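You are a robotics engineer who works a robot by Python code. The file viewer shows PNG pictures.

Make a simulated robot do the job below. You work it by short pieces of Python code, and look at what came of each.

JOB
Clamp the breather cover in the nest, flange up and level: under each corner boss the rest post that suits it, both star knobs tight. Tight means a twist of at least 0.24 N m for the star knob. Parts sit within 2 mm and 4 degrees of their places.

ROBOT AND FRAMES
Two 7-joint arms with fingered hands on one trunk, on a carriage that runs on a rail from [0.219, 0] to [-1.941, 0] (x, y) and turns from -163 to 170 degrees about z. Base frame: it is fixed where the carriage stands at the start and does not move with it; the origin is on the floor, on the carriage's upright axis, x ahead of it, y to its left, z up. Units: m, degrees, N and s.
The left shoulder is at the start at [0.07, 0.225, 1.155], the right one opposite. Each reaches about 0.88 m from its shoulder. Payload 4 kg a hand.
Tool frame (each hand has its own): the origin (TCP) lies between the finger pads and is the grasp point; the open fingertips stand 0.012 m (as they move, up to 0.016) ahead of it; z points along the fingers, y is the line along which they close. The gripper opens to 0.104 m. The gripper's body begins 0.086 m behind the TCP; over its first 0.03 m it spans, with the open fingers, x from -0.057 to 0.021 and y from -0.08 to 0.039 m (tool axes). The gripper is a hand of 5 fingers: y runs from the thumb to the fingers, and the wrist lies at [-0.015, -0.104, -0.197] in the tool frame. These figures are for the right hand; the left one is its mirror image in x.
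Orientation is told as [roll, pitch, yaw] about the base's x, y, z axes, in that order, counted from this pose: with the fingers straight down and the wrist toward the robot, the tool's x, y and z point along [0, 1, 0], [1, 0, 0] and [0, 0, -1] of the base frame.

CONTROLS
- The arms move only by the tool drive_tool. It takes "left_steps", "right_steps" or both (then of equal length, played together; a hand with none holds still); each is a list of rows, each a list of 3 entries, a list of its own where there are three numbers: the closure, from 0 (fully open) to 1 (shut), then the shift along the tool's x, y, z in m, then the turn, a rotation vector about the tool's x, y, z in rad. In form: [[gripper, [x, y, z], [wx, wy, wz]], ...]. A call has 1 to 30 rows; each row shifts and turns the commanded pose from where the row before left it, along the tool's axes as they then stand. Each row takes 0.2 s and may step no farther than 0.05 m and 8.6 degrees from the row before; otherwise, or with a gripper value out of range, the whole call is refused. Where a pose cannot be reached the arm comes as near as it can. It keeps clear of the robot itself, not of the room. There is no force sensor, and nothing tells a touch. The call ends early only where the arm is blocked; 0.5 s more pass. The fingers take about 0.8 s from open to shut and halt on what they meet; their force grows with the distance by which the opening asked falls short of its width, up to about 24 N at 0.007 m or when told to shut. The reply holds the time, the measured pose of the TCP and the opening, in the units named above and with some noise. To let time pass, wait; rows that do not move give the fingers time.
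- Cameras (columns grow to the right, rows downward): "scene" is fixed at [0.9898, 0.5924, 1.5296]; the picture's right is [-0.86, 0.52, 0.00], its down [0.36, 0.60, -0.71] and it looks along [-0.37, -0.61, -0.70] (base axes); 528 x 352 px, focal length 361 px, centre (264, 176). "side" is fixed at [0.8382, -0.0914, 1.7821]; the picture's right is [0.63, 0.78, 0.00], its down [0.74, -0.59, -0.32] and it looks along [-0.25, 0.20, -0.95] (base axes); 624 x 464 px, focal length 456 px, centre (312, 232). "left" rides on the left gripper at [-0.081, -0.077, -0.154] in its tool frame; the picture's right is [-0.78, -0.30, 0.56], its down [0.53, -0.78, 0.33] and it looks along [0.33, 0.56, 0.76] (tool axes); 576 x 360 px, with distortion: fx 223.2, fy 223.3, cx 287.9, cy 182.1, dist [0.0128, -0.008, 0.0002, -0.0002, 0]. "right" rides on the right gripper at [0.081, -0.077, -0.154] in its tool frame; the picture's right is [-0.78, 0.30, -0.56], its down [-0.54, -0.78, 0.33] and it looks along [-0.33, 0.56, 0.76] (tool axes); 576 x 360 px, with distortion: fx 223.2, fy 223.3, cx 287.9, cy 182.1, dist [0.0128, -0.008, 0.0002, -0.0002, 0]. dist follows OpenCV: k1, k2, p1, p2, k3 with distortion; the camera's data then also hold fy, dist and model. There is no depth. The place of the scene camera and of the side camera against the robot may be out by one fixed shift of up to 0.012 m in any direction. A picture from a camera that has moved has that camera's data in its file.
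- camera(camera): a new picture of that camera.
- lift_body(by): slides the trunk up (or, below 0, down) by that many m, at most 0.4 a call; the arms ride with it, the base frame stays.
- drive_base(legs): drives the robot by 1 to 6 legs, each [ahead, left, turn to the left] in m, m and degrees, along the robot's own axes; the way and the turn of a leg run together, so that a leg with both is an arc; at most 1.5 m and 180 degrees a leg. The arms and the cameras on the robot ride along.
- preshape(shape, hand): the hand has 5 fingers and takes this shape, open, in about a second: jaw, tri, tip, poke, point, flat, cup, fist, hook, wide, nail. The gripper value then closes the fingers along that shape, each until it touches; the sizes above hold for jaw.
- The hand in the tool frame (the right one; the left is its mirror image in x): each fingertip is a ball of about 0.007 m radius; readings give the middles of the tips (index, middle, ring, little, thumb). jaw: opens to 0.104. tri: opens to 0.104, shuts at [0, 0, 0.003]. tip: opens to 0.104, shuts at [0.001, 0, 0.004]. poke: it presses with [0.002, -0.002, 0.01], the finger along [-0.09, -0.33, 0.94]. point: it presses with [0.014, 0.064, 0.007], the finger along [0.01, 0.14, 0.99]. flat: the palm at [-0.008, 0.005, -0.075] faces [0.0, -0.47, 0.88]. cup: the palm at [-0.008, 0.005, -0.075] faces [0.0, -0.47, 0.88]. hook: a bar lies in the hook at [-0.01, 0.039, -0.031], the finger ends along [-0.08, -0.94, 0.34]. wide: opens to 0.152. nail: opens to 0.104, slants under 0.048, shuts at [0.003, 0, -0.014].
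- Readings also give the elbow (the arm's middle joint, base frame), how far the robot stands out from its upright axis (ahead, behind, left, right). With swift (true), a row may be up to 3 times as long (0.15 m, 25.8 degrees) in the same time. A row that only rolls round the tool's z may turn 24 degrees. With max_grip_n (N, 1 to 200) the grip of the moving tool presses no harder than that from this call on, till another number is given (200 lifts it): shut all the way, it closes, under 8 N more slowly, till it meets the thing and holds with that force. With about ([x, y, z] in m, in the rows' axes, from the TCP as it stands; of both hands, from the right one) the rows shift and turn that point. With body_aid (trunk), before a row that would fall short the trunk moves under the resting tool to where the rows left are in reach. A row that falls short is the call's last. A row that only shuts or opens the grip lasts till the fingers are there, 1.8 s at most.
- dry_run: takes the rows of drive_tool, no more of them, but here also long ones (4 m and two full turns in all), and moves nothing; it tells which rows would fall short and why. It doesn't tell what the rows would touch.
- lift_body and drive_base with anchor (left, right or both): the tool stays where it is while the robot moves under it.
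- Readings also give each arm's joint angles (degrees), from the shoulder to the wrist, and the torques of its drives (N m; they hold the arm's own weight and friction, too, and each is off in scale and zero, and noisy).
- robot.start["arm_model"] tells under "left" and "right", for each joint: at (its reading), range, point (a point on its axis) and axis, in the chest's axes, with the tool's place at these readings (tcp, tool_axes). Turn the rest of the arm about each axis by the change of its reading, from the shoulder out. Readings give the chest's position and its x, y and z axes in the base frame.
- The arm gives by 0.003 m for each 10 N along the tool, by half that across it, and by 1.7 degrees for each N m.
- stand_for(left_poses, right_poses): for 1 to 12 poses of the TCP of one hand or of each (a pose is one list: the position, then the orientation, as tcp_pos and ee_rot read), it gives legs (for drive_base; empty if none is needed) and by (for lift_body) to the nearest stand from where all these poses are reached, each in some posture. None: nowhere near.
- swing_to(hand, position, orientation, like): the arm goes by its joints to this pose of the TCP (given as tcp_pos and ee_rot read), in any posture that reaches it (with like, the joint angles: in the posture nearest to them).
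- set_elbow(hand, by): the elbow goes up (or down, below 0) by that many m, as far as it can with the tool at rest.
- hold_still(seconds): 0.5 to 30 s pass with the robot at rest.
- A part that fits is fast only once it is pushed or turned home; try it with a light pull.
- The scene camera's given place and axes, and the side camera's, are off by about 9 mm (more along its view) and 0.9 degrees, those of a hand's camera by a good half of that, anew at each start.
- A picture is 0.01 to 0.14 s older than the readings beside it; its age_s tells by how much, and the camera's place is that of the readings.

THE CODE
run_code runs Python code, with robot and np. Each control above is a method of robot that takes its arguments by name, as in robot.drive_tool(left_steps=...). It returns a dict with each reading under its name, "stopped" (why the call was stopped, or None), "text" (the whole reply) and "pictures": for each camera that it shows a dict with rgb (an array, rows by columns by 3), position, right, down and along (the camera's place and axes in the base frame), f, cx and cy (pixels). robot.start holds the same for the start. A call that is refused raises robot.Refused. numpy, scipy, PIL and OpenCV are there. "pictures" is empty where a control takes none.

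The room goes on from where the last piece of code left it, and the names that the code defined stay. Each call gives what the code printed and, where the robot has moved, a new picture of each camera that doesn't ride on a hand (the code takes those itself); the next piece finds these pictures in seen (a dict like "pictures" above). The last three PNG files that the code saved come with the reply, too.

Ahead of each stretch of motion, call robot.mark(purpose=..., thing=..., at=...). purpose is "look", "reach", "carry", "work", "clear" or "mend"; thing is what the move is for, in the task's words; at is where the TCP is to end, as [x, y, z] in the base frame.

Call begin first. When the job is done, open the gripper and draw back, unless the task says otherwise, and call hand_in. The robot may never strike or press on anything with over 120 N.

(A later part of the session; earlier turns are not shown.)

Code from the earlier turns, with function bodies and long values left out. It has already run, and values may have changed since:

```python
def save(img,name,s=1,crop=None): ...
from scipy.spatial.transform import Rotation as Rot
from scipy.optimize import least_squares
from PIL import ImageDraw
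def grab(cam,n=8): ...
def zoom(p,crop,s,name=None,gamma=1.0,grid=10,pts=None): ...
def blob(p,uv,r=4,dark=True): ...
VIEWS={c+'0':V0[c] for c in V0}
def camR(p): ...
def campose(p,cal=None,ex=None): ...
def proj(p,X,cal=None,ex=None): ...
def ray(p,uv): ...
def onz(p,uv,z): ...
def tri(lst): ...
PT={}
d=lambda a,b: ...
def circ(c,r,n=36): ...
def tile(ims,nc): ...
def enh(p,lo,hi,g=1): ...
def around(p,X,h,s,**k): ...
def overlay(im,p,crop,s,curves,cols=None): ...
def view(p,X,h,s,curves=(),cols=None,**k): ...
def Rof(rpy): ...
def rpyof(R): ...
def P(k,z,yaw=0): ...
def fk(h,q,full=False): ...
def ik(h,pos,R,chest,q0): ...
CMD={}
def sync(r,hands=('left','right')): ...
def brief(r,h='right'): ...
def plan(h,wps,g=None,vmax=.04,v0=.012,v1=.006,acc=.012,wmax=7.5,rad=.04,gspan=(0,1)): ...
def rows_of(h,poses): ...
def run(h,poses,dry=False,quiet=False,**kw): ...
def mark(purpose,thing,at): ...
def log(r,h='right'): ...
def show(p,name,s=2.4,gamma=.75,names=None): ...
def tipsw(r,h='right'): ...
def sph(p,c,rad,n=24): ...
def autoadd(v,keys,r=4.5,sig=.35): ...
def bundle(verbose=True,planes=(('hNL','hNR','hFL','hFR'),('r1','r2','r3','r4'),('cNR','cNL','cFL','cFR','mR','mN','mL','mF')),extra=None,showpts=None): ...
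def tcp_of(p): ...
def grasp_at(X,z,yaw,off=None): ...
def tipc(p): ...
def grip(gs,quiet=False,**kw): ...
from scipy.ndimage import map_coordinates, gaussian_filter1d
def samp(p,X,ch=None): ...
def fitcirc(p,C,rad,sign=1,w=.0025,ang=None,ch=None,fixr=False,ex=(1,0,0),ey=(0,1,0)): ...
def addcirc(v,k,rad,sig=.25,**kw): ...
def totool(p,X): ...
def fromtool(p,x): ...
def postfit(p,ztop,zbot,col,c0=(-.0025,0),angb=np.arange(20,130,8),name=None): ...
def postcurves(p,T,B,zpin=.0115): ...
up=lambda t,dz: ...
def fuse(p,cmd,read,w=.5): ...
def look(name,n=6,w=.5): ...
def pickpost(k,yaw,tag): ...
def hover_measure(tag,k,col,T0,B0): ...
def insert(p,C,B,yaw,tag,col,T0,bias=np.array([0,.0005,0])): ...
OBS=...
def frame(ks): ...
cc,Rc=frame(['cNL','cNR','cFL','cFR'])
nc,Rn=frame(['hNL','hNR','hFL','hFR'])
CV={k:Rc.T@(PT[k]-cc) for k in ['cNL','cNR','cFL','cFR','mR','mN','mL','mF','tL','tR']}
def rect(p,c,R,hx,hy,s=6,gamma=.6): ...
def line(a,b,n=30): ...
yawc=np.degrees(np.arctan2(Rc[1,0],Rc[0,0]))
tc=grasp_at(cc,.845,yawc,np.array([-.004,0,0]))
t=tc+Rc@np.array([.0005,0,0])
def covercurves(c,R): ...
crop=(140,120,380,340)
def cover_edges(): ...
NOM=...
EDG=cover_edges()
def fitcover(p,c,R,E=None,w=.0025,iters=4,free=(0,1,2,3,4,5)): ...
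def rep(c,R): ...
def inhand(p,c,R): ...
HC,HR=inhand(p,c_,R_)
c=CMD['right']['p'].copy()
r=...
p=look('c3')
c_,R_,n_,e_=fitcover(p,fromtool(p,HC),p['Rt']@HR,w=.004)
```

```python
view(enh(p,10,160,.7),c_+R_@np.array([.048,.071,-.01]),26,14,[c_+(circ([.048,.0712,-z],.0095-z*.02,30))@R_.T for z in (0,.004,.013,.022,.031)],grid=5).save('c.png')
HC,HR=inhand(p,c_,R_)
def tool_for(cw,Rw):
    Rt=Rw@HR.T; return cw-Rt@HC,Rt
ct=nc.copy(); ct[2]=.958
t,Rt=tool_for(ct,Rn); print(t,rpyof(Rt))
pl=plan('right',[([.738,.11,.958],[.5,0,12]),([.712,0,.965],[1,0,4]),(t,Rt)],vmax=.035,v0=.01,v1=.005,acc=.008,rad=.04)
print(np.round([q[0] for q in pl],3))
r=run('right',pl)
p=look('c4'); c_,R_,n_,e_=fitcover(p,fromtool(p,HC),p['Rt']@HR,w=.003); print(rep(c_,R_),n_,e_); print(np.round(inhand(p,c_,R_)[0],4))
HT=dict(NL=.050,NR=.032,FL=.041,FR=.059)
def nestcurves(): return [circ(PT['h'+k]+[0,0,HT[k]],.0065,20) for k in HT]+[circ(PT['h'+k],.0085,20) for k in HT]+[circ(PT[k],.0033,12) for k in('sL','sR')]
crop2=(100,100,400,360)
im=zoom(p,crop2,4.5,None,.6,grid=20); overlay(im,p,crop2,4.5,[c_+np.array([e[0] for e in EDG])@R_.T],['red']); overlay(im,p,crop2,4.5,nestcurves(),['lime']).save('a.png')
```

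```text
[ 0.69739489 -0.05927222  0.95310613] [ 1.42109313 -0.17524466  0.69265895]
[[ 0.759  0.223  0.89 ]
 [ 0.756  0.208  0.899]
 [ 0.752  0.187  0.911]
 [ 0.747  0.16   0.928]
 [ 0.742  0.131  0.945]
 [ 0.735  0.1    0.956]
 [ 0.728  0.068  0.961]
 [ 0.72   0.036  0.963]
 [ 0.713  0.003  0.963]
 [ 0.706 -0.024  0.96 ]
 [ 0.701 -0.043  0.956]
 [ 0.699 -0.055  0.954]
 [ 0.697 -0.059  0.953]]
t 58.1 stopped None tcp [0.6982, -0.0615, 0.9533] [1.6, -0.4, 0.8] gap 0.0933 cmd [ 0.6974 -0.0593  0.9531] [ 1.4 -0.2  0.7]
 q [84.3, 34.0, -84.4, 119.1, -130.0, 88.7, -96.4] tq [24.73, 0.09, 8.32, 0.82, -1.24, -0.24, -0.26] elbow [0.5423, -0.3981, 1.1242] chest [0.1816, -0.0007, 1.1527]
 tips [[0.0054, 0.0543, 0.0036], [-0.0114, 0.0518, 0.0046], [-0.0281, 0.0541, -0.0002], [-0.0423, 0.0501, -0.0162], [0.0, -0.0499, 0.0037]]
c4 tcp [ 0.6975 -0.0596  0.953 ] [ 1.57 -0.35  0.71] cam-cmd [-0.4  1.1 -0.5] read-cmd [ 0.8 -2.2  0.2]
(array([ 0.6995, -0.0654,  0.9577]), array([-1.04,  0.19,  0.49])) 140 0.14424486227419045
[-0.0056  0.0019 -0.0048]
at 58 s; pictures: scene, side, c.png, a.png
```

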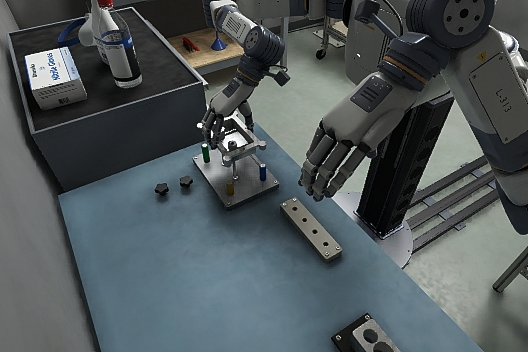

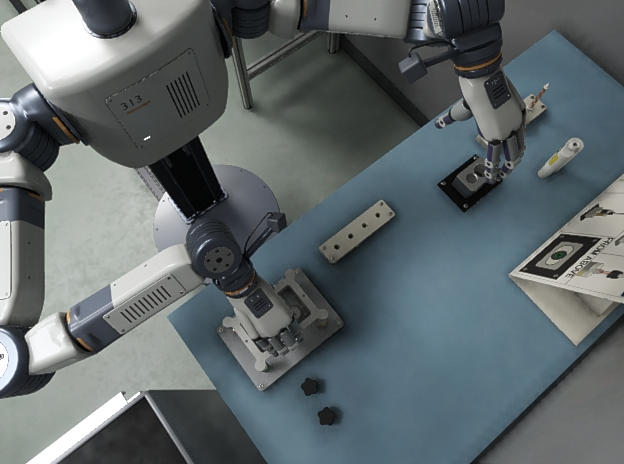

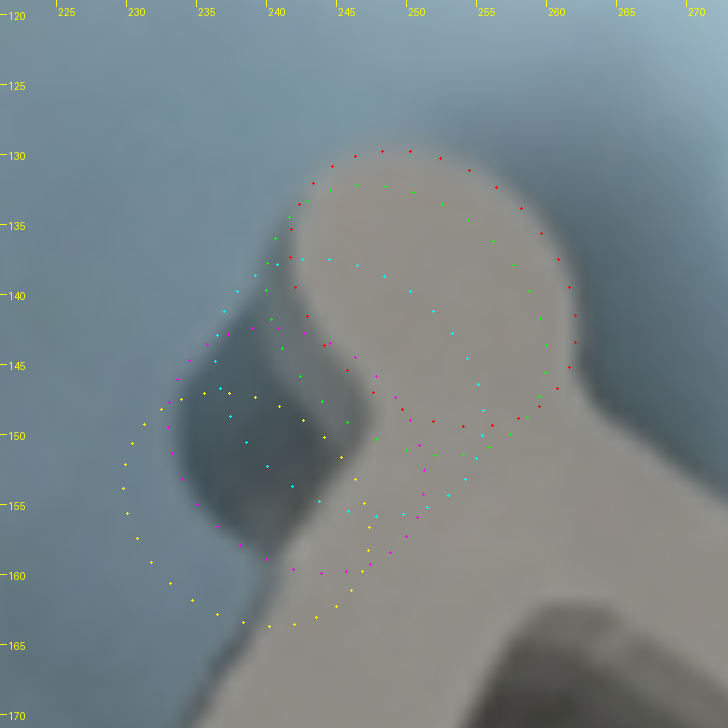

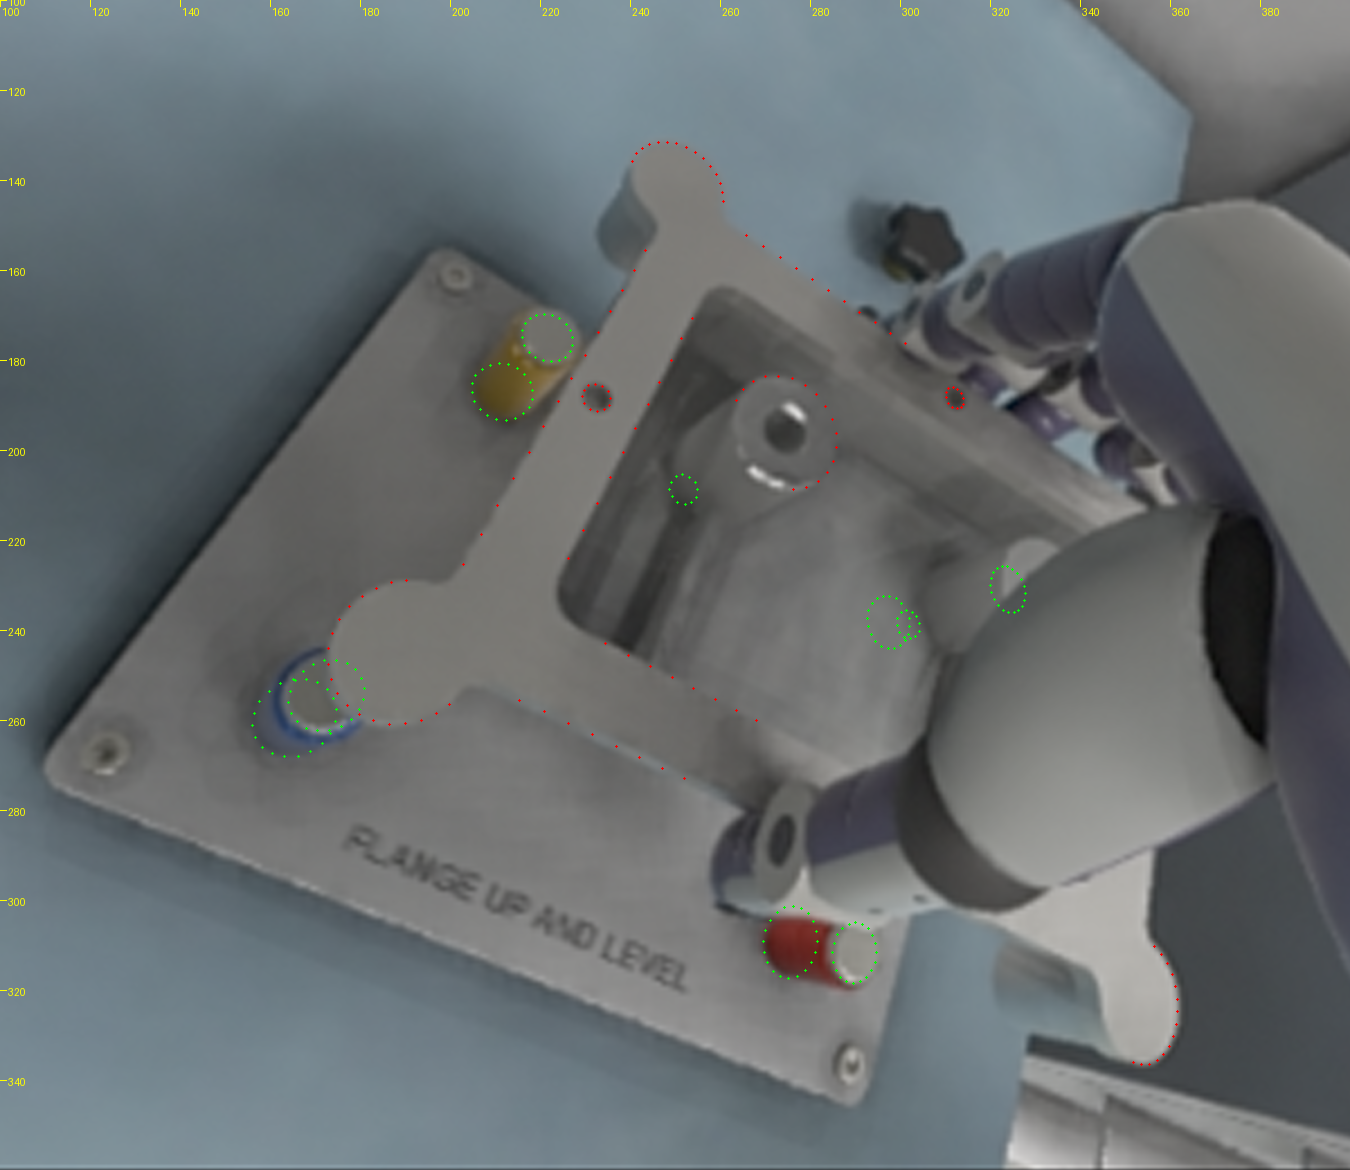

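```python
WS={k:onz(VIEWS['r5'],uv,.8365) for k,uv in dict(wNL=(30.3,197),wFL=(135,67.5),wNR=(282.5,267)).items()}
for k in WS: print(k,np.round(Rn.T@(WS[k]-nc)*1000,1))
ims=[]
for v in ('r5','r6','yc','gc','c4'):
    for k in WS:
        u=proj(VIEWS[v],WS[k])[0]
        if 10<u[0]<566 and 10<u[1]<350 and not(v=='r6' and k=='wNR'):
            im=view(VIEWS[v],WS[k],13,13,[circ(WS[k],.005,24),circ(WS[k],.0001,1)],gamma=.7,grid=5); ImageDraw.Draw(im).text((100,320),v+' '+k,fill='white'); ims.append(im)
tile(ims,4).save('a.png')
```

```text
wNL [-68.4  99.7   1.5]
wFL [69.3 99.   1.5]
wNR [-68.3 -99.3   1.5]
at 58 s; pictures: a.png
```

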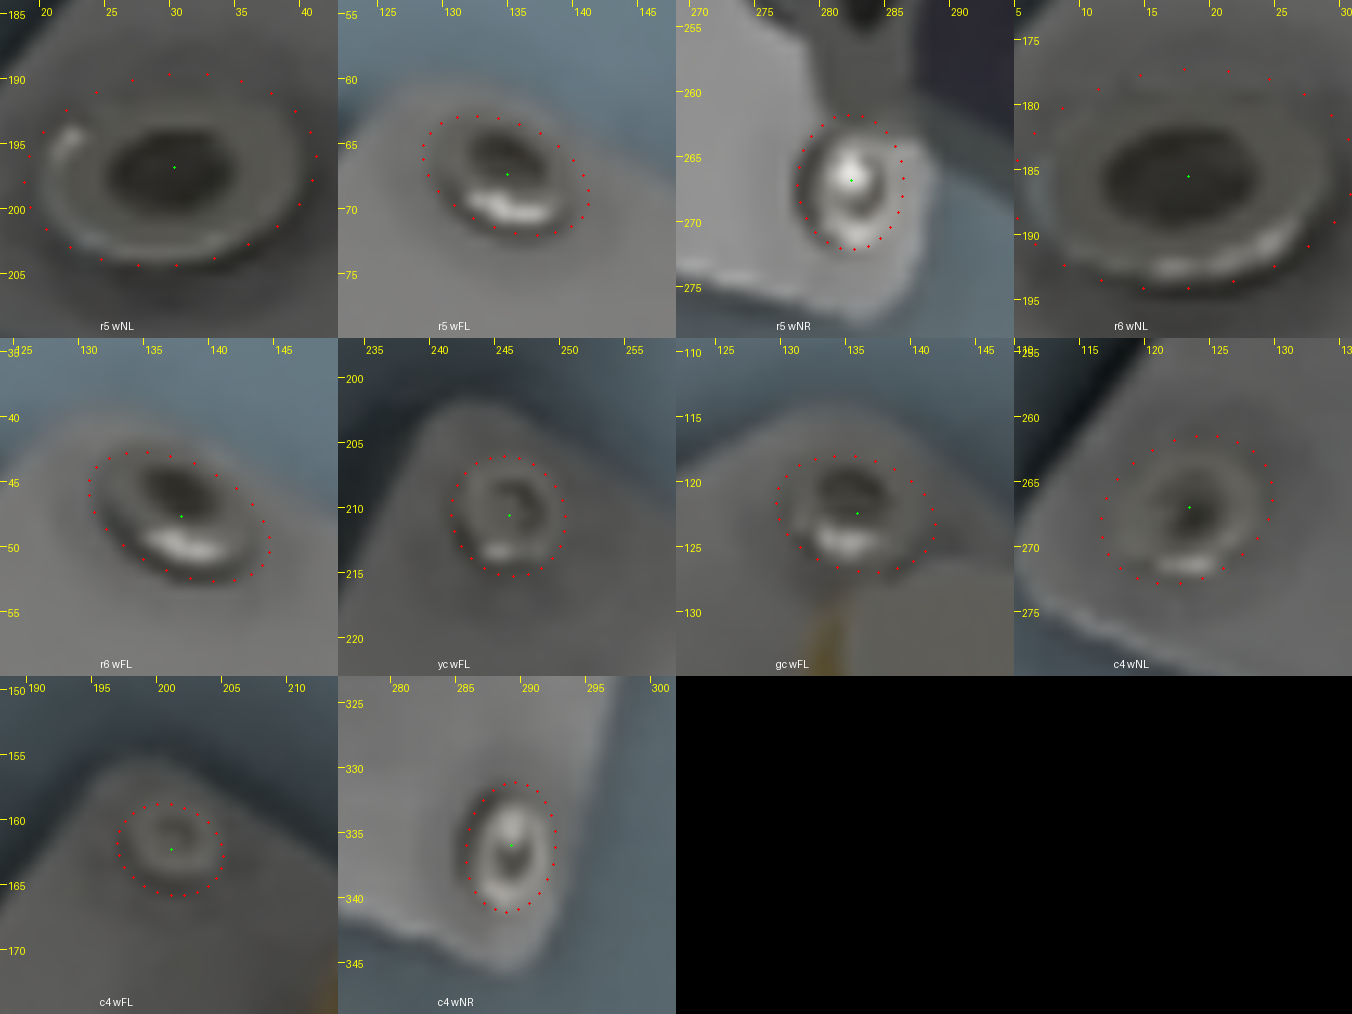

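```python
HC,HR=inhand(p,c_,R_)
def cmd_for(p,cw,Rw):
    """command that moves the held cover from its seen pose to cw,Rw (relative move)"""
    t,Rt=tool_for(cw,Rw); dR=Rt@p['Rt'].T
    return CMD['right']['p']+(t-p['tcp']),dR@CMD['right']['R']
Rw=Rot.from_euler('x',.2,degrees=True).as_matrix()@Rn
ct=nc+[-.0001,.0002,0]; ct[2]=.937
t,Rt=cmd_for(p,ct,Rw); print(t,rpyof(Rt))
r=run('right',plan('right',[(up(t,.013),Rt),(t,None)],vmax=.004,v0=.003,v1=.003,acc=.002,rad=.003,wmax=.6))
def covercheck(tag,name='a.png'):
    p=look(tag); c_,R_,n_,e_=fitcover(p,fromtool(p,HC),p['Rt']@HR,w=.003); print(rep(c_,R_),n_,e_,'in hand',np.round(inhand(p,c_,R_)[0],4),np.round(np.degrees(Rot.from_matrix(HR.T@inhand(p,c_,R_)[1]).as_rotvec()),2))
    im=zoom(p,crop2,4.5,None,.6,grid=20); overlay(im,p,crop2,4.5,[c_+np.array([e[0] for e in EDG])@R_.T],['red']); overlay(im,p,crop2,4.5,nestcurves()+[circ(w_,.005,16) for w_ in WS.values()],['lime']).save(name)
    return p,c_,R_
p,c_,R_=covercheck('c5')
```

```text
[ 0.69750698 -0.05834637  0.93251516] [ 2.66469386 -0.36879808  0.14928643]
t 60.0 stopped None tcp [0.6971, -0.0572, 0.933] [2.7, -0.5, 0.2] gap 0.0939 cmd [ 0.6975 -0.0583  0.9325] [ 2.7 -0.4  0.1]
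 q [82.0, 34.3, -85.7, 119.1, -132.9, 86.7, -94.7] tq [22.59, 1.65, 8.21, 1.96, -0.9, 0.32, -0.21] elbow [0.5399, -0.3977, 1.1161] chest [0.1821, -0.0006, 1.1526]
 tips [[0.0054, 0.0543, 0.0036], [-0.0114, 0.0518, 0.0046], [-0.0281, 0.0541, -0.0002], [-0.0436, 0.0512, -0.0163], [0.0011, -0.0492, 0.0039]]
c5 tcp [ 0.6974 -0.0577  0.9325] [ 2.83 -0.47  0.26] cam-cmd [ 0.1  1.5 -0.7] read-cmd [-0.4  1.1  0.5]
(array([ 0.699 , -0.0629,  0.9364]), array([-4.42,  1.11, -0.37])) 142 0.13162433551957897 in hand [-0.005   0.0016 -0.0042] [-4.63  1.05 -0.38]
at 60 s; pictures: scene, side, a.png
```

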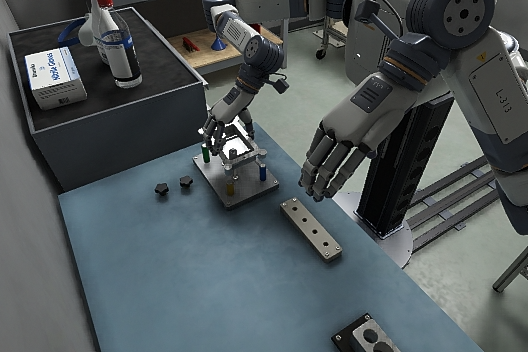

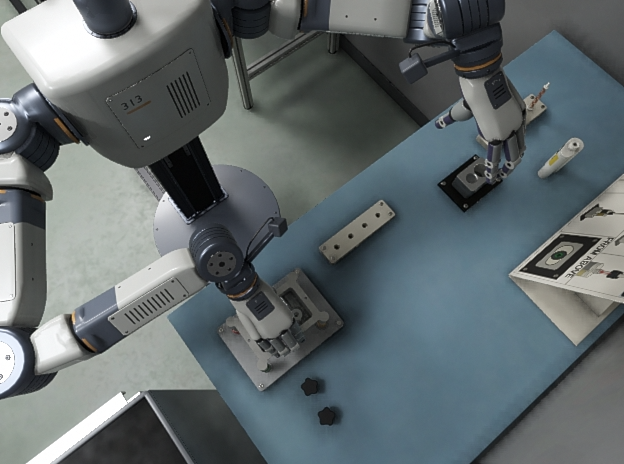

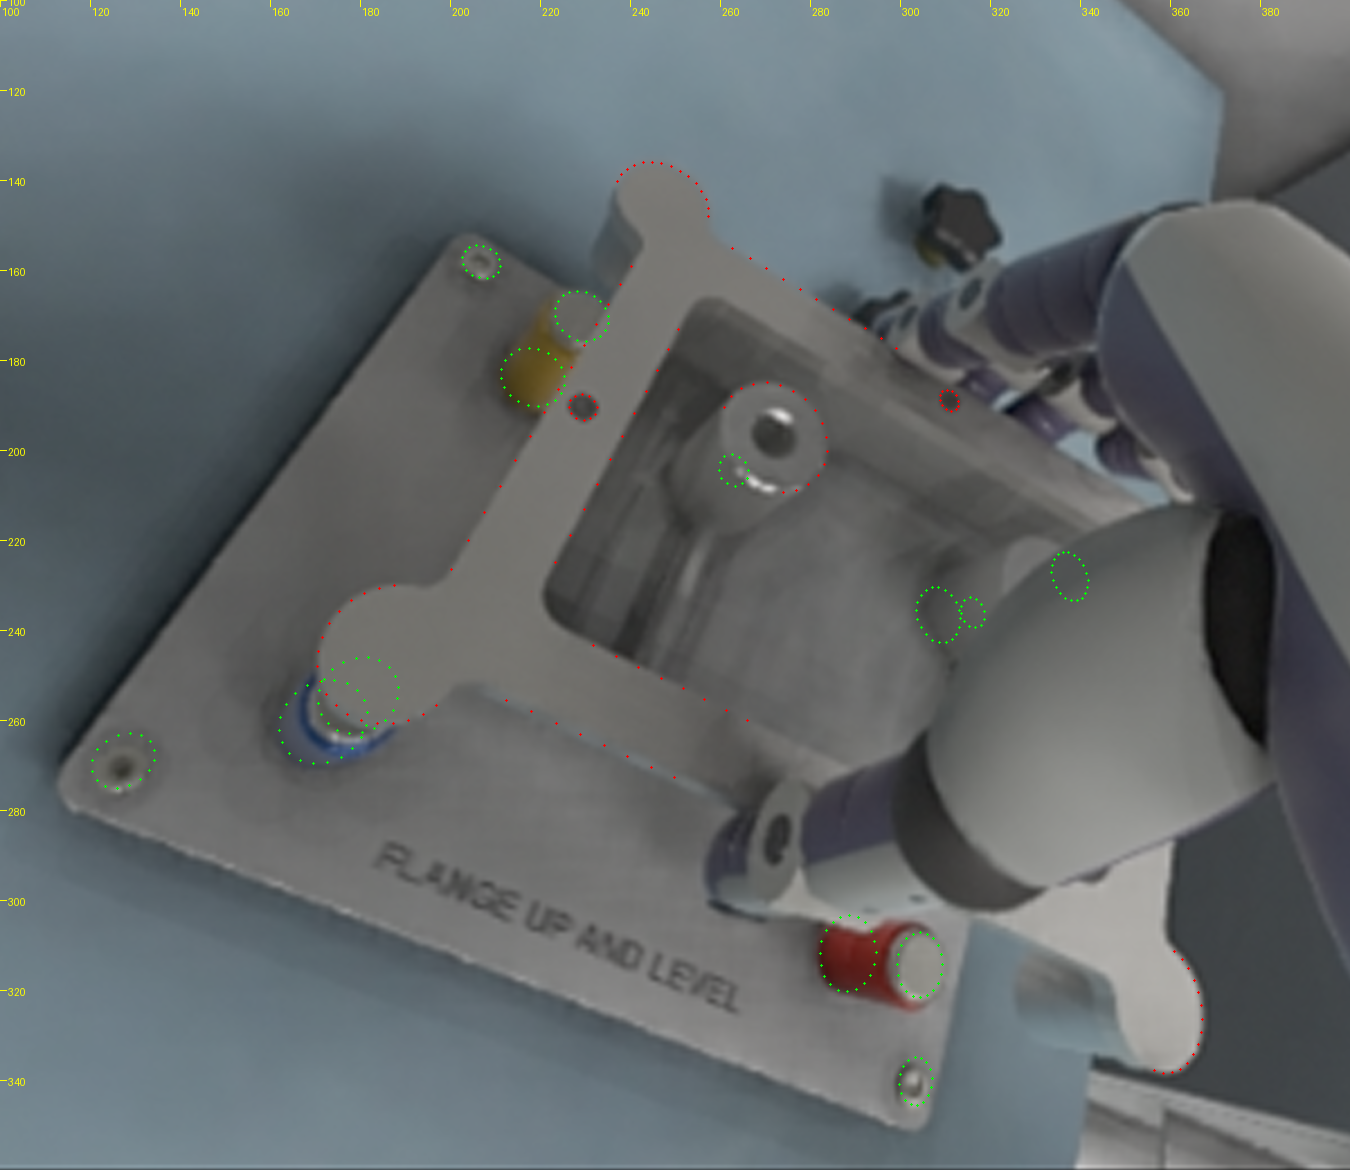

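```python
for k in ('tL','tR'): print(k,np.round(c_+R_@np.array([*NOM[k],-32])/1000,4))
c=CMD['right']['p'].copy()
r=run('right',plan('right',[(c+[0,-.0015,-.004],None),(c+[0,-.0015,-.011],None)],vmax=.003,v0=.002,v1=.002,acc=.001,rad=.002))
p,c_,R_=covercheck('c6')
```

```text
tL [ 0.7126 -0.0335  0.9018]
tR [ 0.7122 -0.0973  0.9067]
t 61.4 stopped None tcp [0.6976, -0.0589, 0.9231] [2.8, -0.6, 0.3] gap 0.0946 cmd [ 0.6975 -0.0598  0.9215] [ 2.7 -0.4  0.1]
 q [81.0, 34.6, -86.6, 119.1, -134.5, 85.7, -94.4] tq [22.16, 2.03, 7.55, 1.99, -0.87, 0.55, -0.29] elbow [0.5391, -0.3994, 1.1061] chest [0.181, 0.0001, 1.1538]
 tips [[0.0072, 0.0553, 0.0036], [-0.0116, 0.054, 0.0047], [-0.0283, 0.0533, 0.0017], [-0.0436, 0.0512, -0.0163], [0.0001, -0.0499, 0.0048]]
c6 tcp [ 0.6976 -0.0591  0.9225] [ 2.82 -0.63  0.32] cam-cmd [0.3 2.3 2.2] read-cmd [0.1 0.9 1.6]
(array([ 0.6992, -0.0641,  0.9261]), array([-3.26,  0.83, -0.07])) 141 0.13561432348034125 in hand [-0.0049  0.0016 -0.0039] [-3.47  0.93 -0.16]
at 61 s; pictures: scene, side, a.png
```

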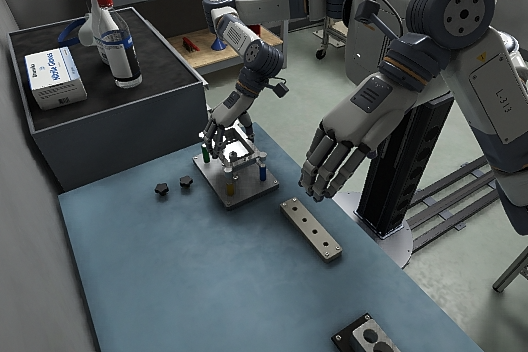

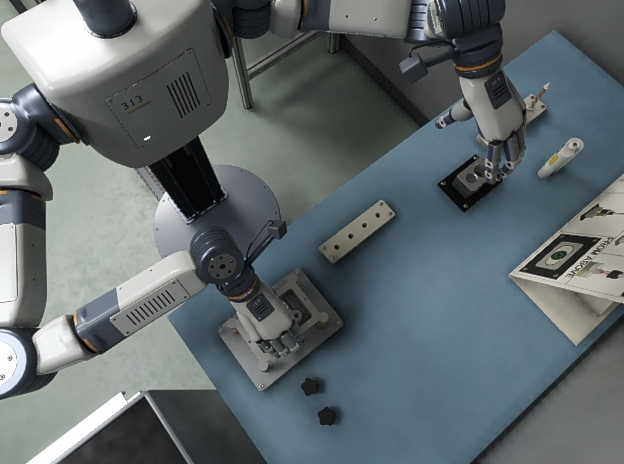

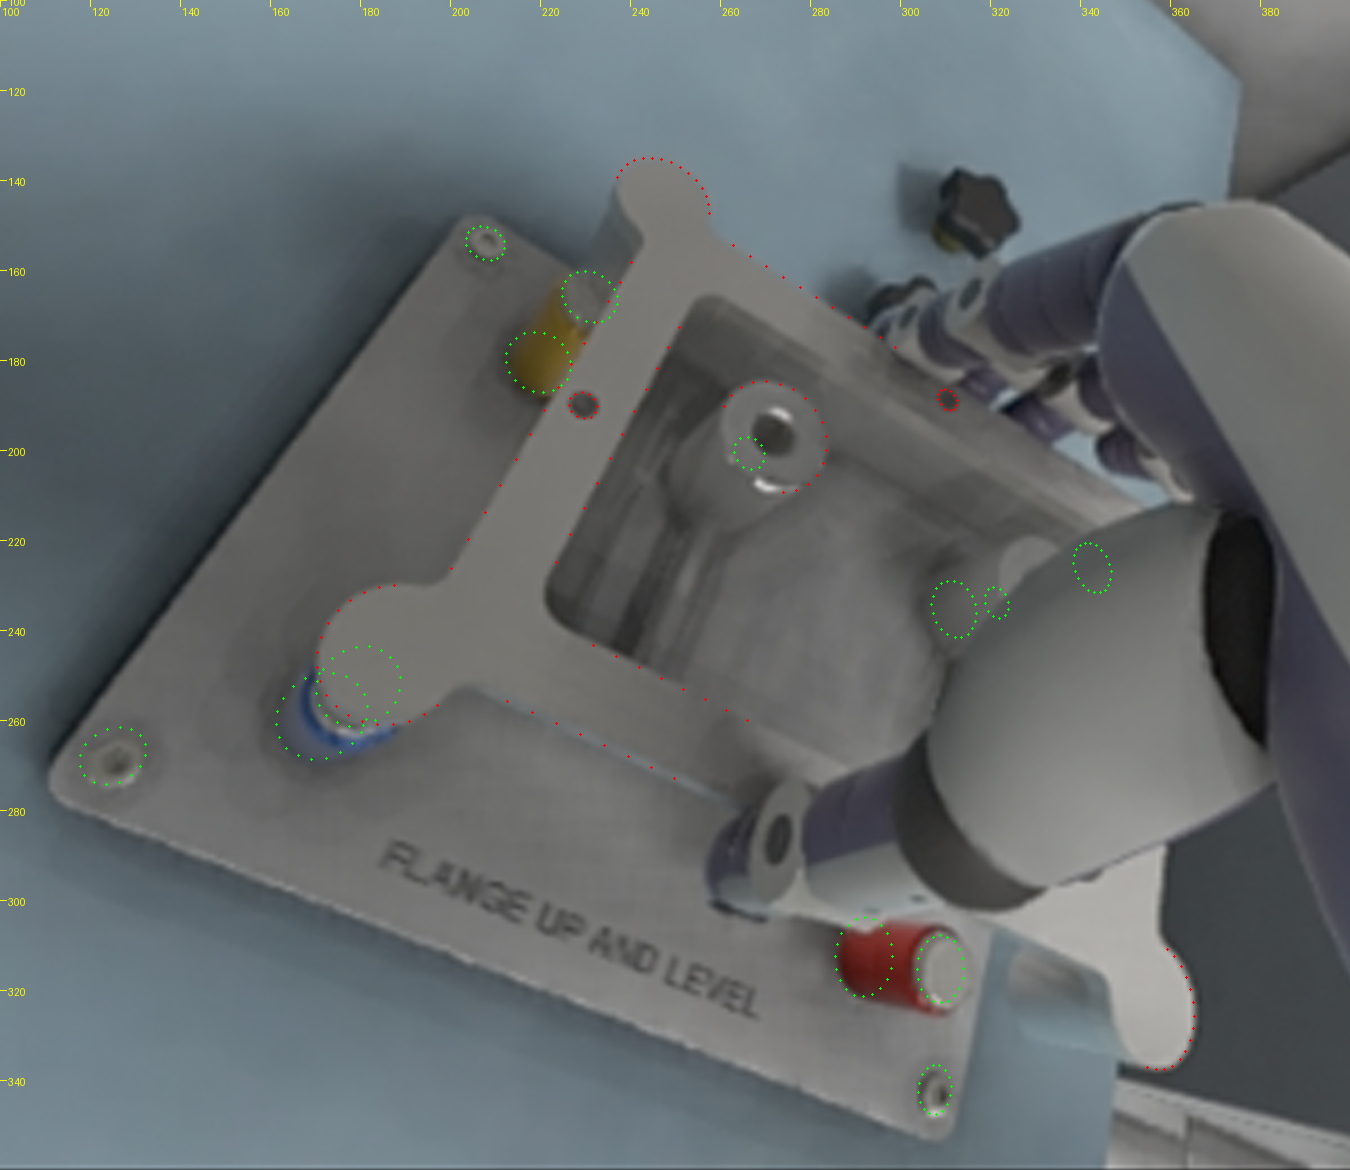

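```python
c=CMD['right']['p'].copy()
r=run('right',plan('right',[(c+[0,-.0009,-.008],None),(c+[0,-.0009,-.027],None)],vmax=.004,v0=.002,v1=.002,acc=.001,rad=.002))
p,c_,R_=covercheck('c7')
```

```text
t 63.4 stopped None tcp [0.6974, -0.0611, 0.8976] [2.9, -1.1, 0.2] gap 0.0946 cmd [ 0.6975 -0.0607  0.8945] [ 2.7 -0.4  0.1]
 q [78.5, 34.8, -88.5, 118.6, -138.3, 83.7, -93.4] tq [19.08, 1.74, 5.26, 1.83, -0.27, 0.35, -0.33] elbow [0.5364, -0.4005, 1.094] chest [0.1791, 0.0008, 1.1535]
 tips [[0.006, 0.0547, 0.0042], [-0.0116, 0.054, 0.0047], [-0.0283, 0.0533, 0.0017], [-0.0436, 0.0512, -0.0163], [-0.0003, -0.0495, 0.0023]]
c7 tcp [ 0.6973 -0.0605  0.8961] [ 2.91 -0.97  0.24] cam-cmd [-0.6  1.4  3.2] read-cmd [-0.1 -0.4  3.1]
(array([ 0.699 , -0.0659,  0.8995]), array([-0.25, -0.05, -0.15])) 142 0.15352933371928562 in hand [-0.0052  0.0017 -0.0037] [-0.55  0.37 -0.18]
at 63 s; pictures: scene, side, a.png
```

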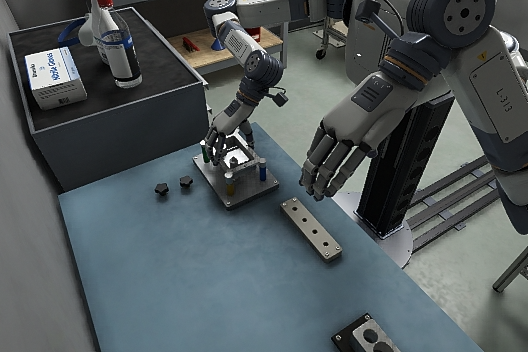

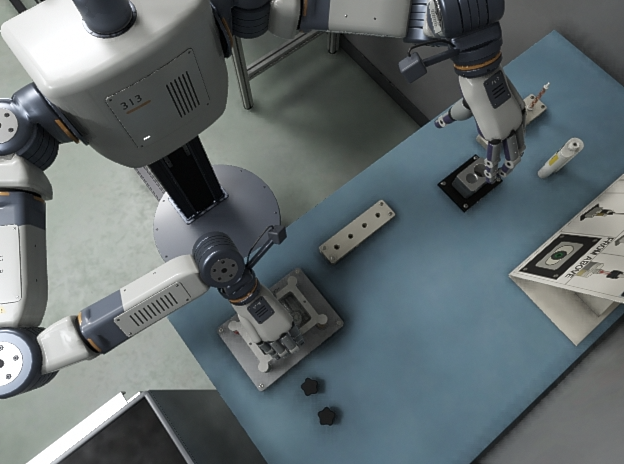

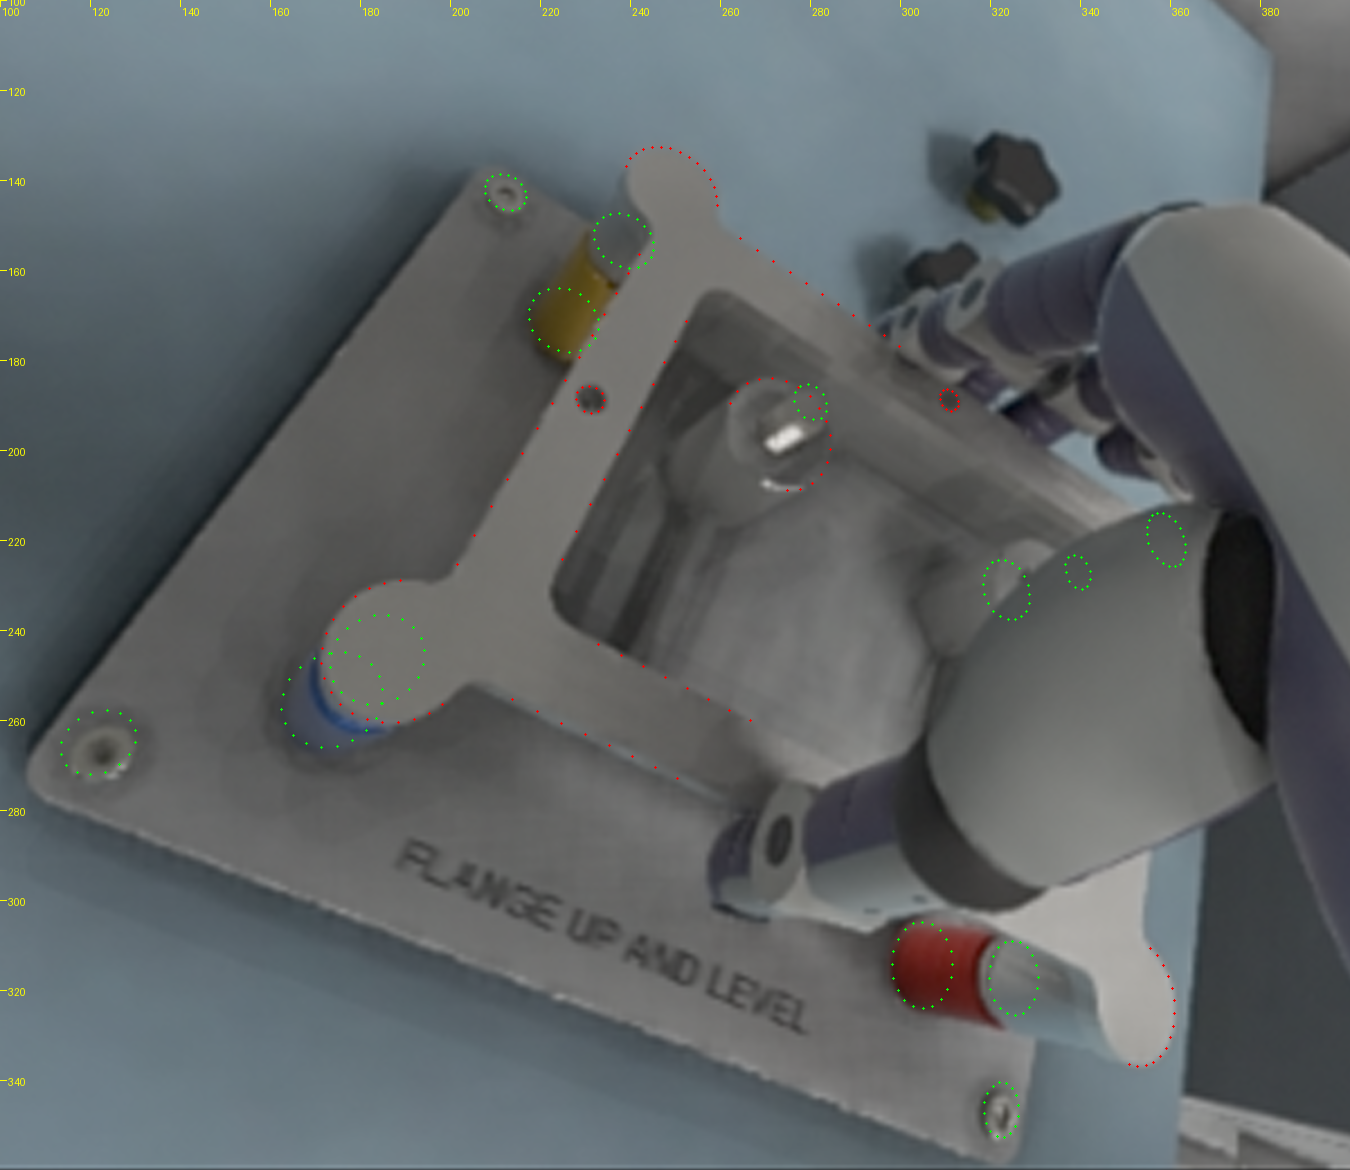

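```python
ims=[]
for k in ('k1','k2'):
    for v in ('gd','gc','right1','side0'):
        ims.append(rect(VIEWS[v],PT[k],np.eye(3),24,24,7,.5))
tile(ims,4).save('a.png')
chest=np.array(r['chest position']); q0=np.array(r['right_joint angles'])
for k in ('sL','sR'):
    q=q0.copy()
    for yaw in (0,20,40,55,65,0,-30,-60,-90,-110,-130):
        q,e=ik('right',np.array([*PT[k][:2],.925]),Rof([0,0,yaw]),chest,q); print(k,yaw,np.round(q),round(e,1),np.round(fk('right',q,True)[2][3]+chest,2))
```

```text
sL 0 [  98.   26. -105.  112. -125.   76.  -86.] 0.0 [ 0.56 -0.36  1.19]
sL 20 [  94.   32. -101.  113. -125.   65. -109.] 0.0 [ 0.55 -0.39  1.17]
sL 40 [  94.   36. -100.  110. -115.   52. -136.] 0.0 [ 0.53 -0.41  1.17]
sL 55 [  93.   37.  -99.  106. -101.   47. -161.] 0.0 [ 0.53 -0.41  1.17]
sL 65 [ 103.   35. -112.  105.  -90.   37. -172.] 14.7 [ 0.53 -0.4   1.21]
sL 0 [ 100.   26. -107.  112. -124.   75.  -85.] 0.0 [ 0.56 -0.35  1.2 ]
sL -30 [ 107.   14. -114.  105. -111.   86.  -57.] 0.0 [ 0.57 -0.29  1.24]
sL -60 [ 109.    4. -118.   92.  -93.   93.  -36.] 0.0 [ 0.57 -0.23  1.26]
sL -90 [ 107.   -2. -120.   78.  -77.  101.  -19.] 0.0 [ 0.58 -0.2   1.25]
sL -110 [ 105.   -3. -120.   68.  -67.  105.   -8.] 0.0 [ 0.58 -0.19  1.23]
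sL -130 [ 102.   -4. -119.   60.  -59.  108.    6.] 0.0 [ 0.58 -0.19  1.22]
sR 0 [  95.   38. -102.  117. -128.   76.  -93.] 0.0 [ 0.53 -0.42  1.18]
sR 20 [  92.   44.  -98.  117. -124.   63. -117.] 0.0 [ 0.51 -0.44  1.16]
sR 40 [  92.   47.  -98.  113. -111.   51. -146.] 0.0 [ 0.5  -0.46  1.16]
sR 55 [  89.   47.  -94.  108.  -97.   49. -172.] 0.0 [ 0.49 -0.46  1.15]
sR 65 [ 112.   41. -124.  111.  -90.   30. -172.] 33.9 [ 0.5  -0.43  1.24]
sR 0 [  97.   37. -104.  117. -127.   74.  -92.] 0.0 [ 0.53 -0.42  1.19]
sR -30 [ 106.   25. -114.  112. -116.   86.  -60.] 0.0 [ 0.55 -0.35  1.23]
sR -60 [ 110.   14. -120.  101.  -97.   92.  -37.] 0.0 [ 0.57 -0.29  1.26]
sR -90 [ 110.    8. -122.   87.  -80.   98.  -20.] 0.0 [ 0.57 -0.25  1.26]
sR -110 [ 108.    6. -123.   78.  -69.  102.   -8.] 0.0 [ 0.58 -0.24  1.25]
sR -130 [ 105.    6. -122.   70.  -61.  105.    4.] 0.0 [ 0.58 -0.24  1.23]
at 63 s; pictures: a.png
```

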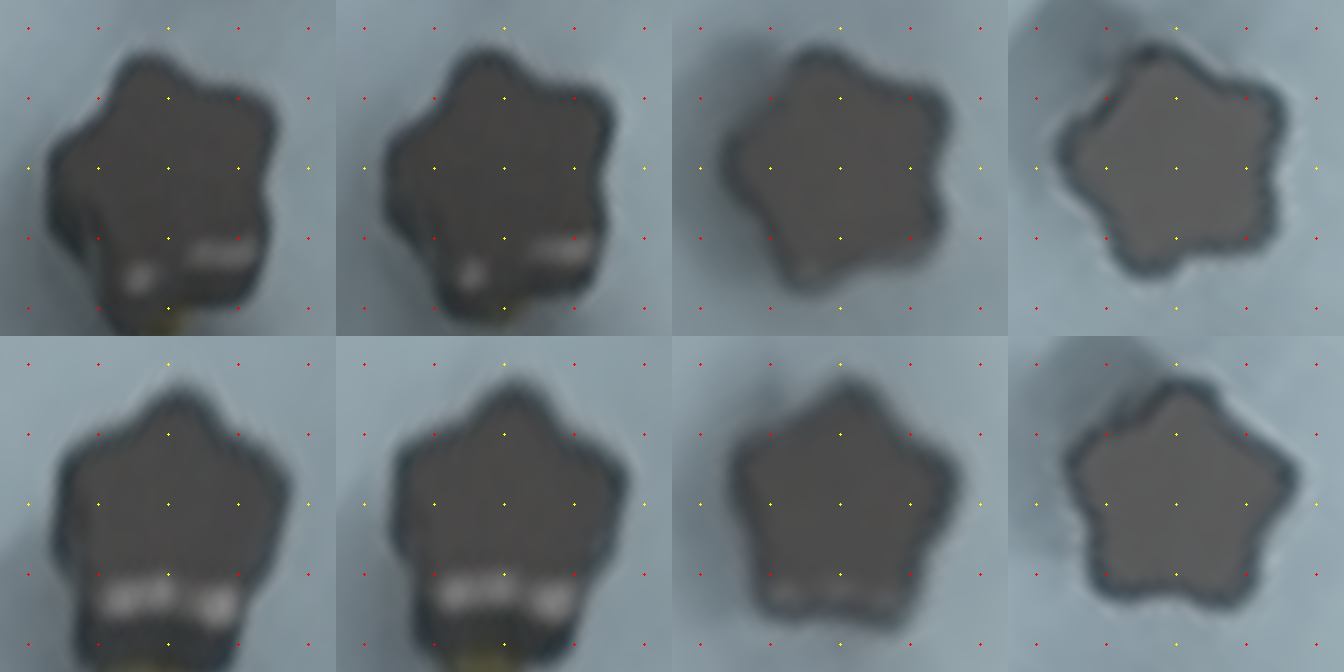

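```python
PT['k2']=PT['k2']+[.0003,-.0008,0]; PT['k1']=PT['k1']+[0,-.0005,0]
c=CMD['right']['p'].copy()
mark('clear','breather cover',up(c,.05))
run('right',[(up(c,.001),CMD['right']['R'],0.0),(up(c,.002),CMD['right']['R'],0.0)],quiet=True)
KOFF=np.array([-.0025,-.0005,0])
t=grasp_at(PT['k2'],.885,-4,KOFF); mark('reach','star knob',up(t,-.043))
c=CMD['right']['p'].copy()
pl=plan('right',[(up(c,.05),None),([.85,-.088,.945],[0,0,-4]),(t,None)],g=.55,gspan=(.4,.9),vmax=.04,v0=.008,rad=.03)
r=run('right',pl)
p=look('k20'); show(p,'a.png',names=['k1','k2'])
rect(p,PT['k2'],Rot.from_euler('z',-4,degrees=True).as_matrix(),30,30,12,.5).save('b.png')
```

```text
t 71.7 stopped None tcp [0.8915, -0.0971, 0.8867] [0.1, 0.1, -3.7] gap 0.0487 cmd [ 0.8928 -0.0968  0.885 ] [ 0.  0. -4.]
 q [80.9, 22.9, -87.0, 73.2, -129.8, 66.9, -118.3] tq [28.01, 0.63, 6.54, 2.09, -0.84, -0.38, -0.21] elbow [0.5669, -0.3369, 1.1034] chest [0.1794, 0.0006, 1.1534]
 tips [[0.0064, 0.031, 0.0045], [-0.0112, 0.0304, 0.0035], [-0.0273, 0.0308, -0.001], [-0.0422, 0.0332, -0.012], [-0.0001, -0.0331, 0.0034]]
k20 tcp [ 0.8922 -0.0965  0.886 ] [ 0.16  0.14 -3.81] cam-cmd [-0.9  1.5  2.2] read-cmd [-1.3 -0.3  1.7]
at 72 s; pictures: scene, side, a.png, b.png
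```

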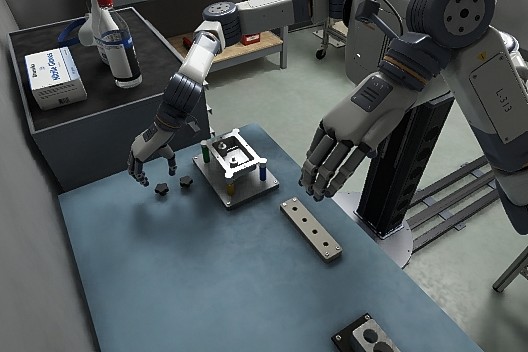

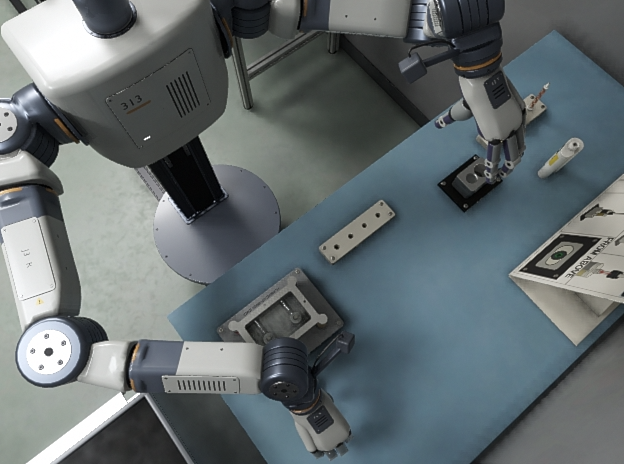

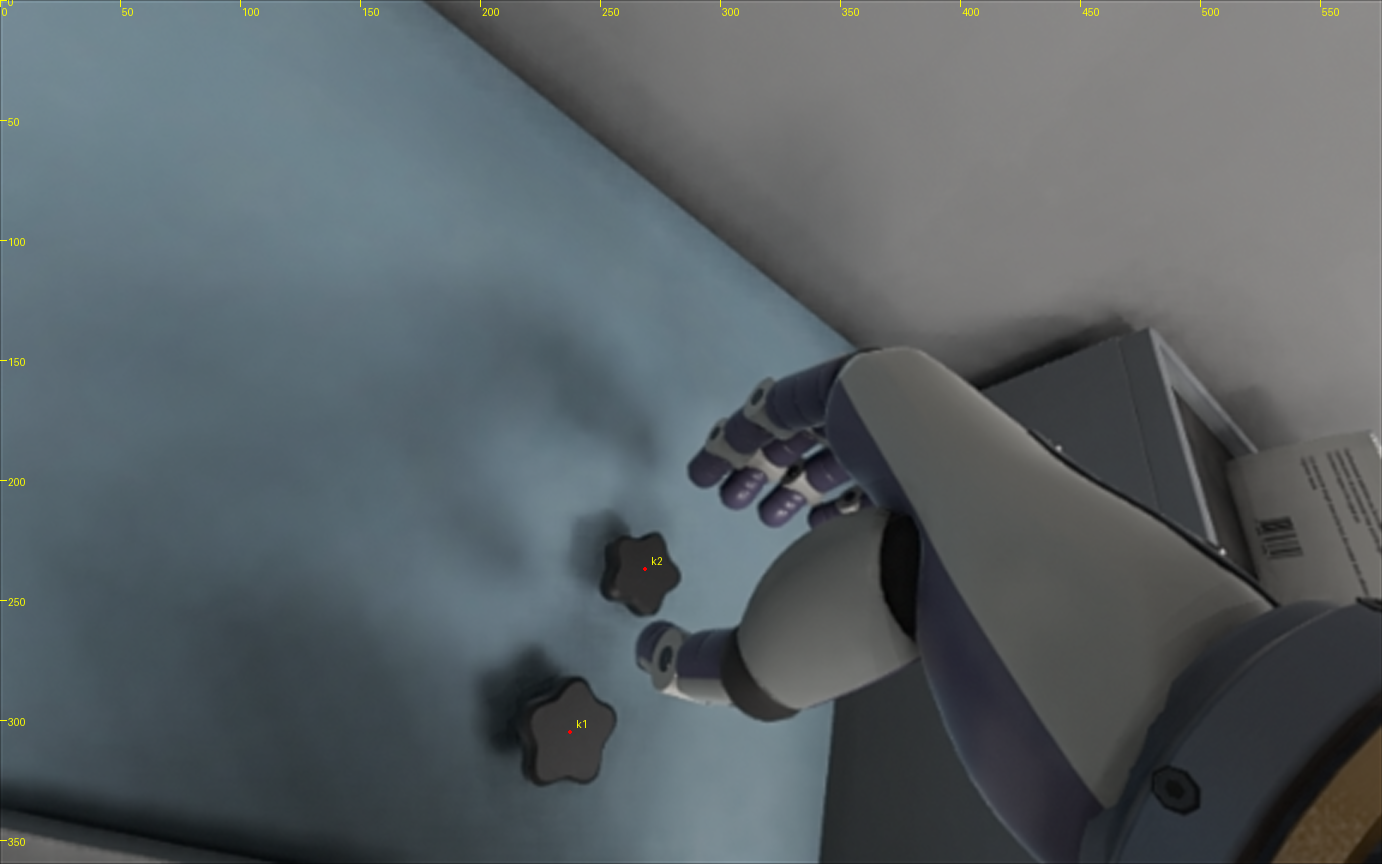

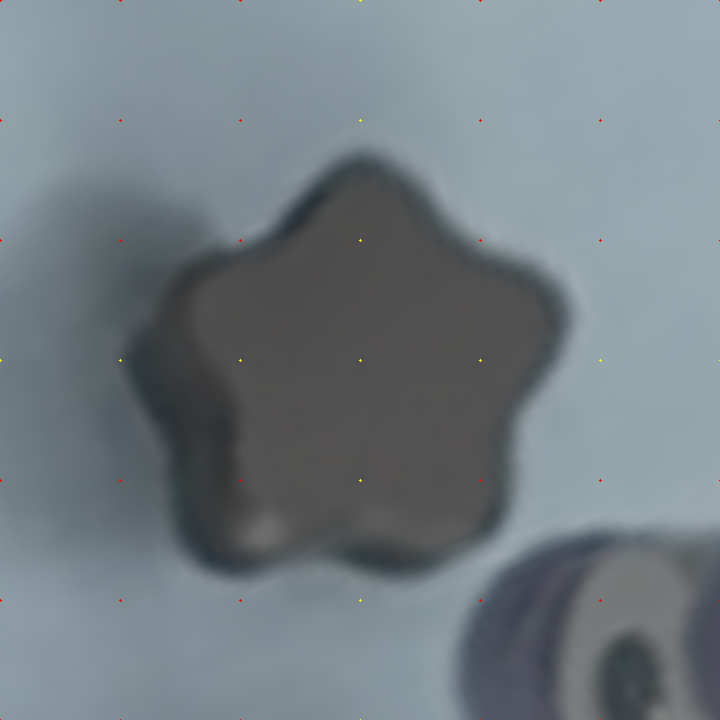

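```python
KS=dict(r0=.0152,a=.0020,zt=-.001,zb=-.0075)
def star(th,K=None):
    K=K or KS; r=K['r0']+K['a']*np.cos(5*th); dr=-5*K['a']*np.sin(5*th)
    P=np.stack([r*np.cos(th),r*np.sin(th),0*th],1); T=np.stack([dr*np.cos(th)-r*np.sin(th),dr*np.sin(th)+r*np.cos(th),0*th],1)
    N=np.stack([T[:,1],-T[:,0],0*th],1); return P,N/np.linalg.norm(N,axis=1)[:,None]
def Rz(a): return Rot.from_euler('z',a,degrees=True).as_matrix()
def fitknob(p,c,phi,free=('x','y','phi'),excl=(),w=.003,iters=4):
    """excl: ranges of tool-frame angles (deg from tool x toward tool y) hidden by the fingers"""
    c=np.array(c,float); K=dict(KS); th=np.radians(np.arange(0,360,4)); o_=campose(p)[1]
    for it in range(iters):
        P,N=star(th,K); R=Rz(phi); v=o_-c; v2=v[:2]/np.linalg.norm(v[:2]); f=(N@R.T)[:,:2]@v2
        sel=[];D=[];bot=[]
        ta=np.degrees(np.arctan2(*((P@R.T)@p['Rt'])[:,[1,0]].T)) if 'Rt' in p else 0*th
        for i in range(len(th)):
            if any(a<ta[i]<b for a,b in excl): continue
            b=f[i]>0; X=P[i]+[0,0,K['zb'] if b else K['zt']]
            sh=R.T@np.array([v[0],v[1],0])/v[2]*(K['zt']-K['zb'])*(1 if b else -1)
            inside=False
            for s_ in (.3,.6,1):
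                Y=P[i]+sh*s_
                if np.hypot(*Y[:2])<K['r0']+K['a']*np.cos(5*np.arctan2(Y[1],Y[0]))-1e-4: inside=True
            if inside: continue
            ww=w if it<2 else .0015; ss=np.linspace(-ww,ww,31)
            gr=np.gradient(gaussian_filter1d(samp(p,c+(X+np.outer(ss,N[i]))@R.T),1.5)); j=np.argmax(gr)
            if j in(0,30) or gr[j]<.5*ww/.003: continue
            wt=np.clip(gr-.6*gr[j],0,None)*(abs(np.arange(31)-j)<8); s_=(wt*ss).sum()/wt.sum()
            W=c+R@(X+s_*N[i]); D.append(W-o_); sel.append(i); bot.append(b)
        D=np.array(D);bot=np.array(bot)
        def un(z):
            q=dict(zip(free,z)); K2={k:K[k]+q.get(k,0) for k in K}
            return c+[q.get('x',0),q.get('y',0),q.get('z',0)],phi+q.get('phi',0)*3000,K2
        def res(z):
            c2,ph,K2=un(z); zz=c2[2]+np.where(bot,K2['zb'],K2['zt']); Y=(o_+D*((zz-o_[2])/D[:,2])[:,None]-c2)@Rz(ph)
            return (np.hypot(Y[:,0],Y[:,1])-K2['r0']-K2['a']*np.cos(5*np.arctan2(Y[:,1],Y[:,0])))*1000
        s=least_squares(res,np.zeros(len(free)),loss='soft_l1',f_scale=.12,x_scale=.001); c,phi,K=un(s.x)
    return c,phi,K,len(sel),np.median(abs(s.fun))
def knobcurves(c,phi):
    P,N=star(np.radians(np.arange(0,360,6))); return [c+(P+[0,0,z])@Rz(phi).T for z in (KS['zt'],KS['zb'])]
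for v in ('k20','gd','gc','c7'):
    for k,ph in (('k1',12),('k2',-4)):
        if v=='c7' and k=='k1': continue
        c_,ph_,K,n_,e_=fitknob(VIEWS[v],PT[k],ph,free=('x','y','phi','r0','a','zb')); print(v,k,np.round((c_-PT[k])*1000,1),round(ph_,1),{a:round(b*1000,2) for a,b in K.items()},n_,round(e_,2))
```

```text
k20 k1 [-0. -1.  0.] 13.9 {'r0': np.float64(15.88), 'a': np.float64(2.02), 'zt': -1.0, 'zb': np.float64(-1.74)} 84 0.08
k20 k2 [-0.2 -0.7  0. ] -5.0 {'r0': np.float64(15.85), 'a': np.float64(1.98), 'zt': -1.0, 'zb': np.float64(-9.75)} 85 0.1
gd k1 [0.4 0.  0. ] 14.6 {'r0': np.float64(15.75), 'a': np.float64(1.91), 'zt': -1.0, 'zb': np.float64(-9.89)} 80 0.15
gd k2 [ 0.8 -0.1  0. ] -4.7 {'r0': np.float64(15.7), 'a': np.float64(1.85), 'zt': -1.0, 'zb': np.float64(-10.17)} 86 0.22
gc k1 [ 0.9 -0.1  0. ] 14.6 {'r0': np.float64(15.88), 'a': np.float64(1.91), 'zt': -1.0, 'zb': np.float64(-9.61)} 84 0.13
gc k2 [ 1.2 -0.2  0. ] -4.7 {'r0': np.float64(15.75), 'a': np.float64(1.84), 'zt': -1.0, 'zb': np.float64(-10.02)} 87 0.23
c7 k2 [-0.5 -1.   0. ] -3.8 {'r0': np.float64(15.17), 'a': np.float64(1.69), 'zt': -1.0, 'zb': np.float64(-11.19)} 75 0.22
at 72 s; pictures: none, as the robot has not moved
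```

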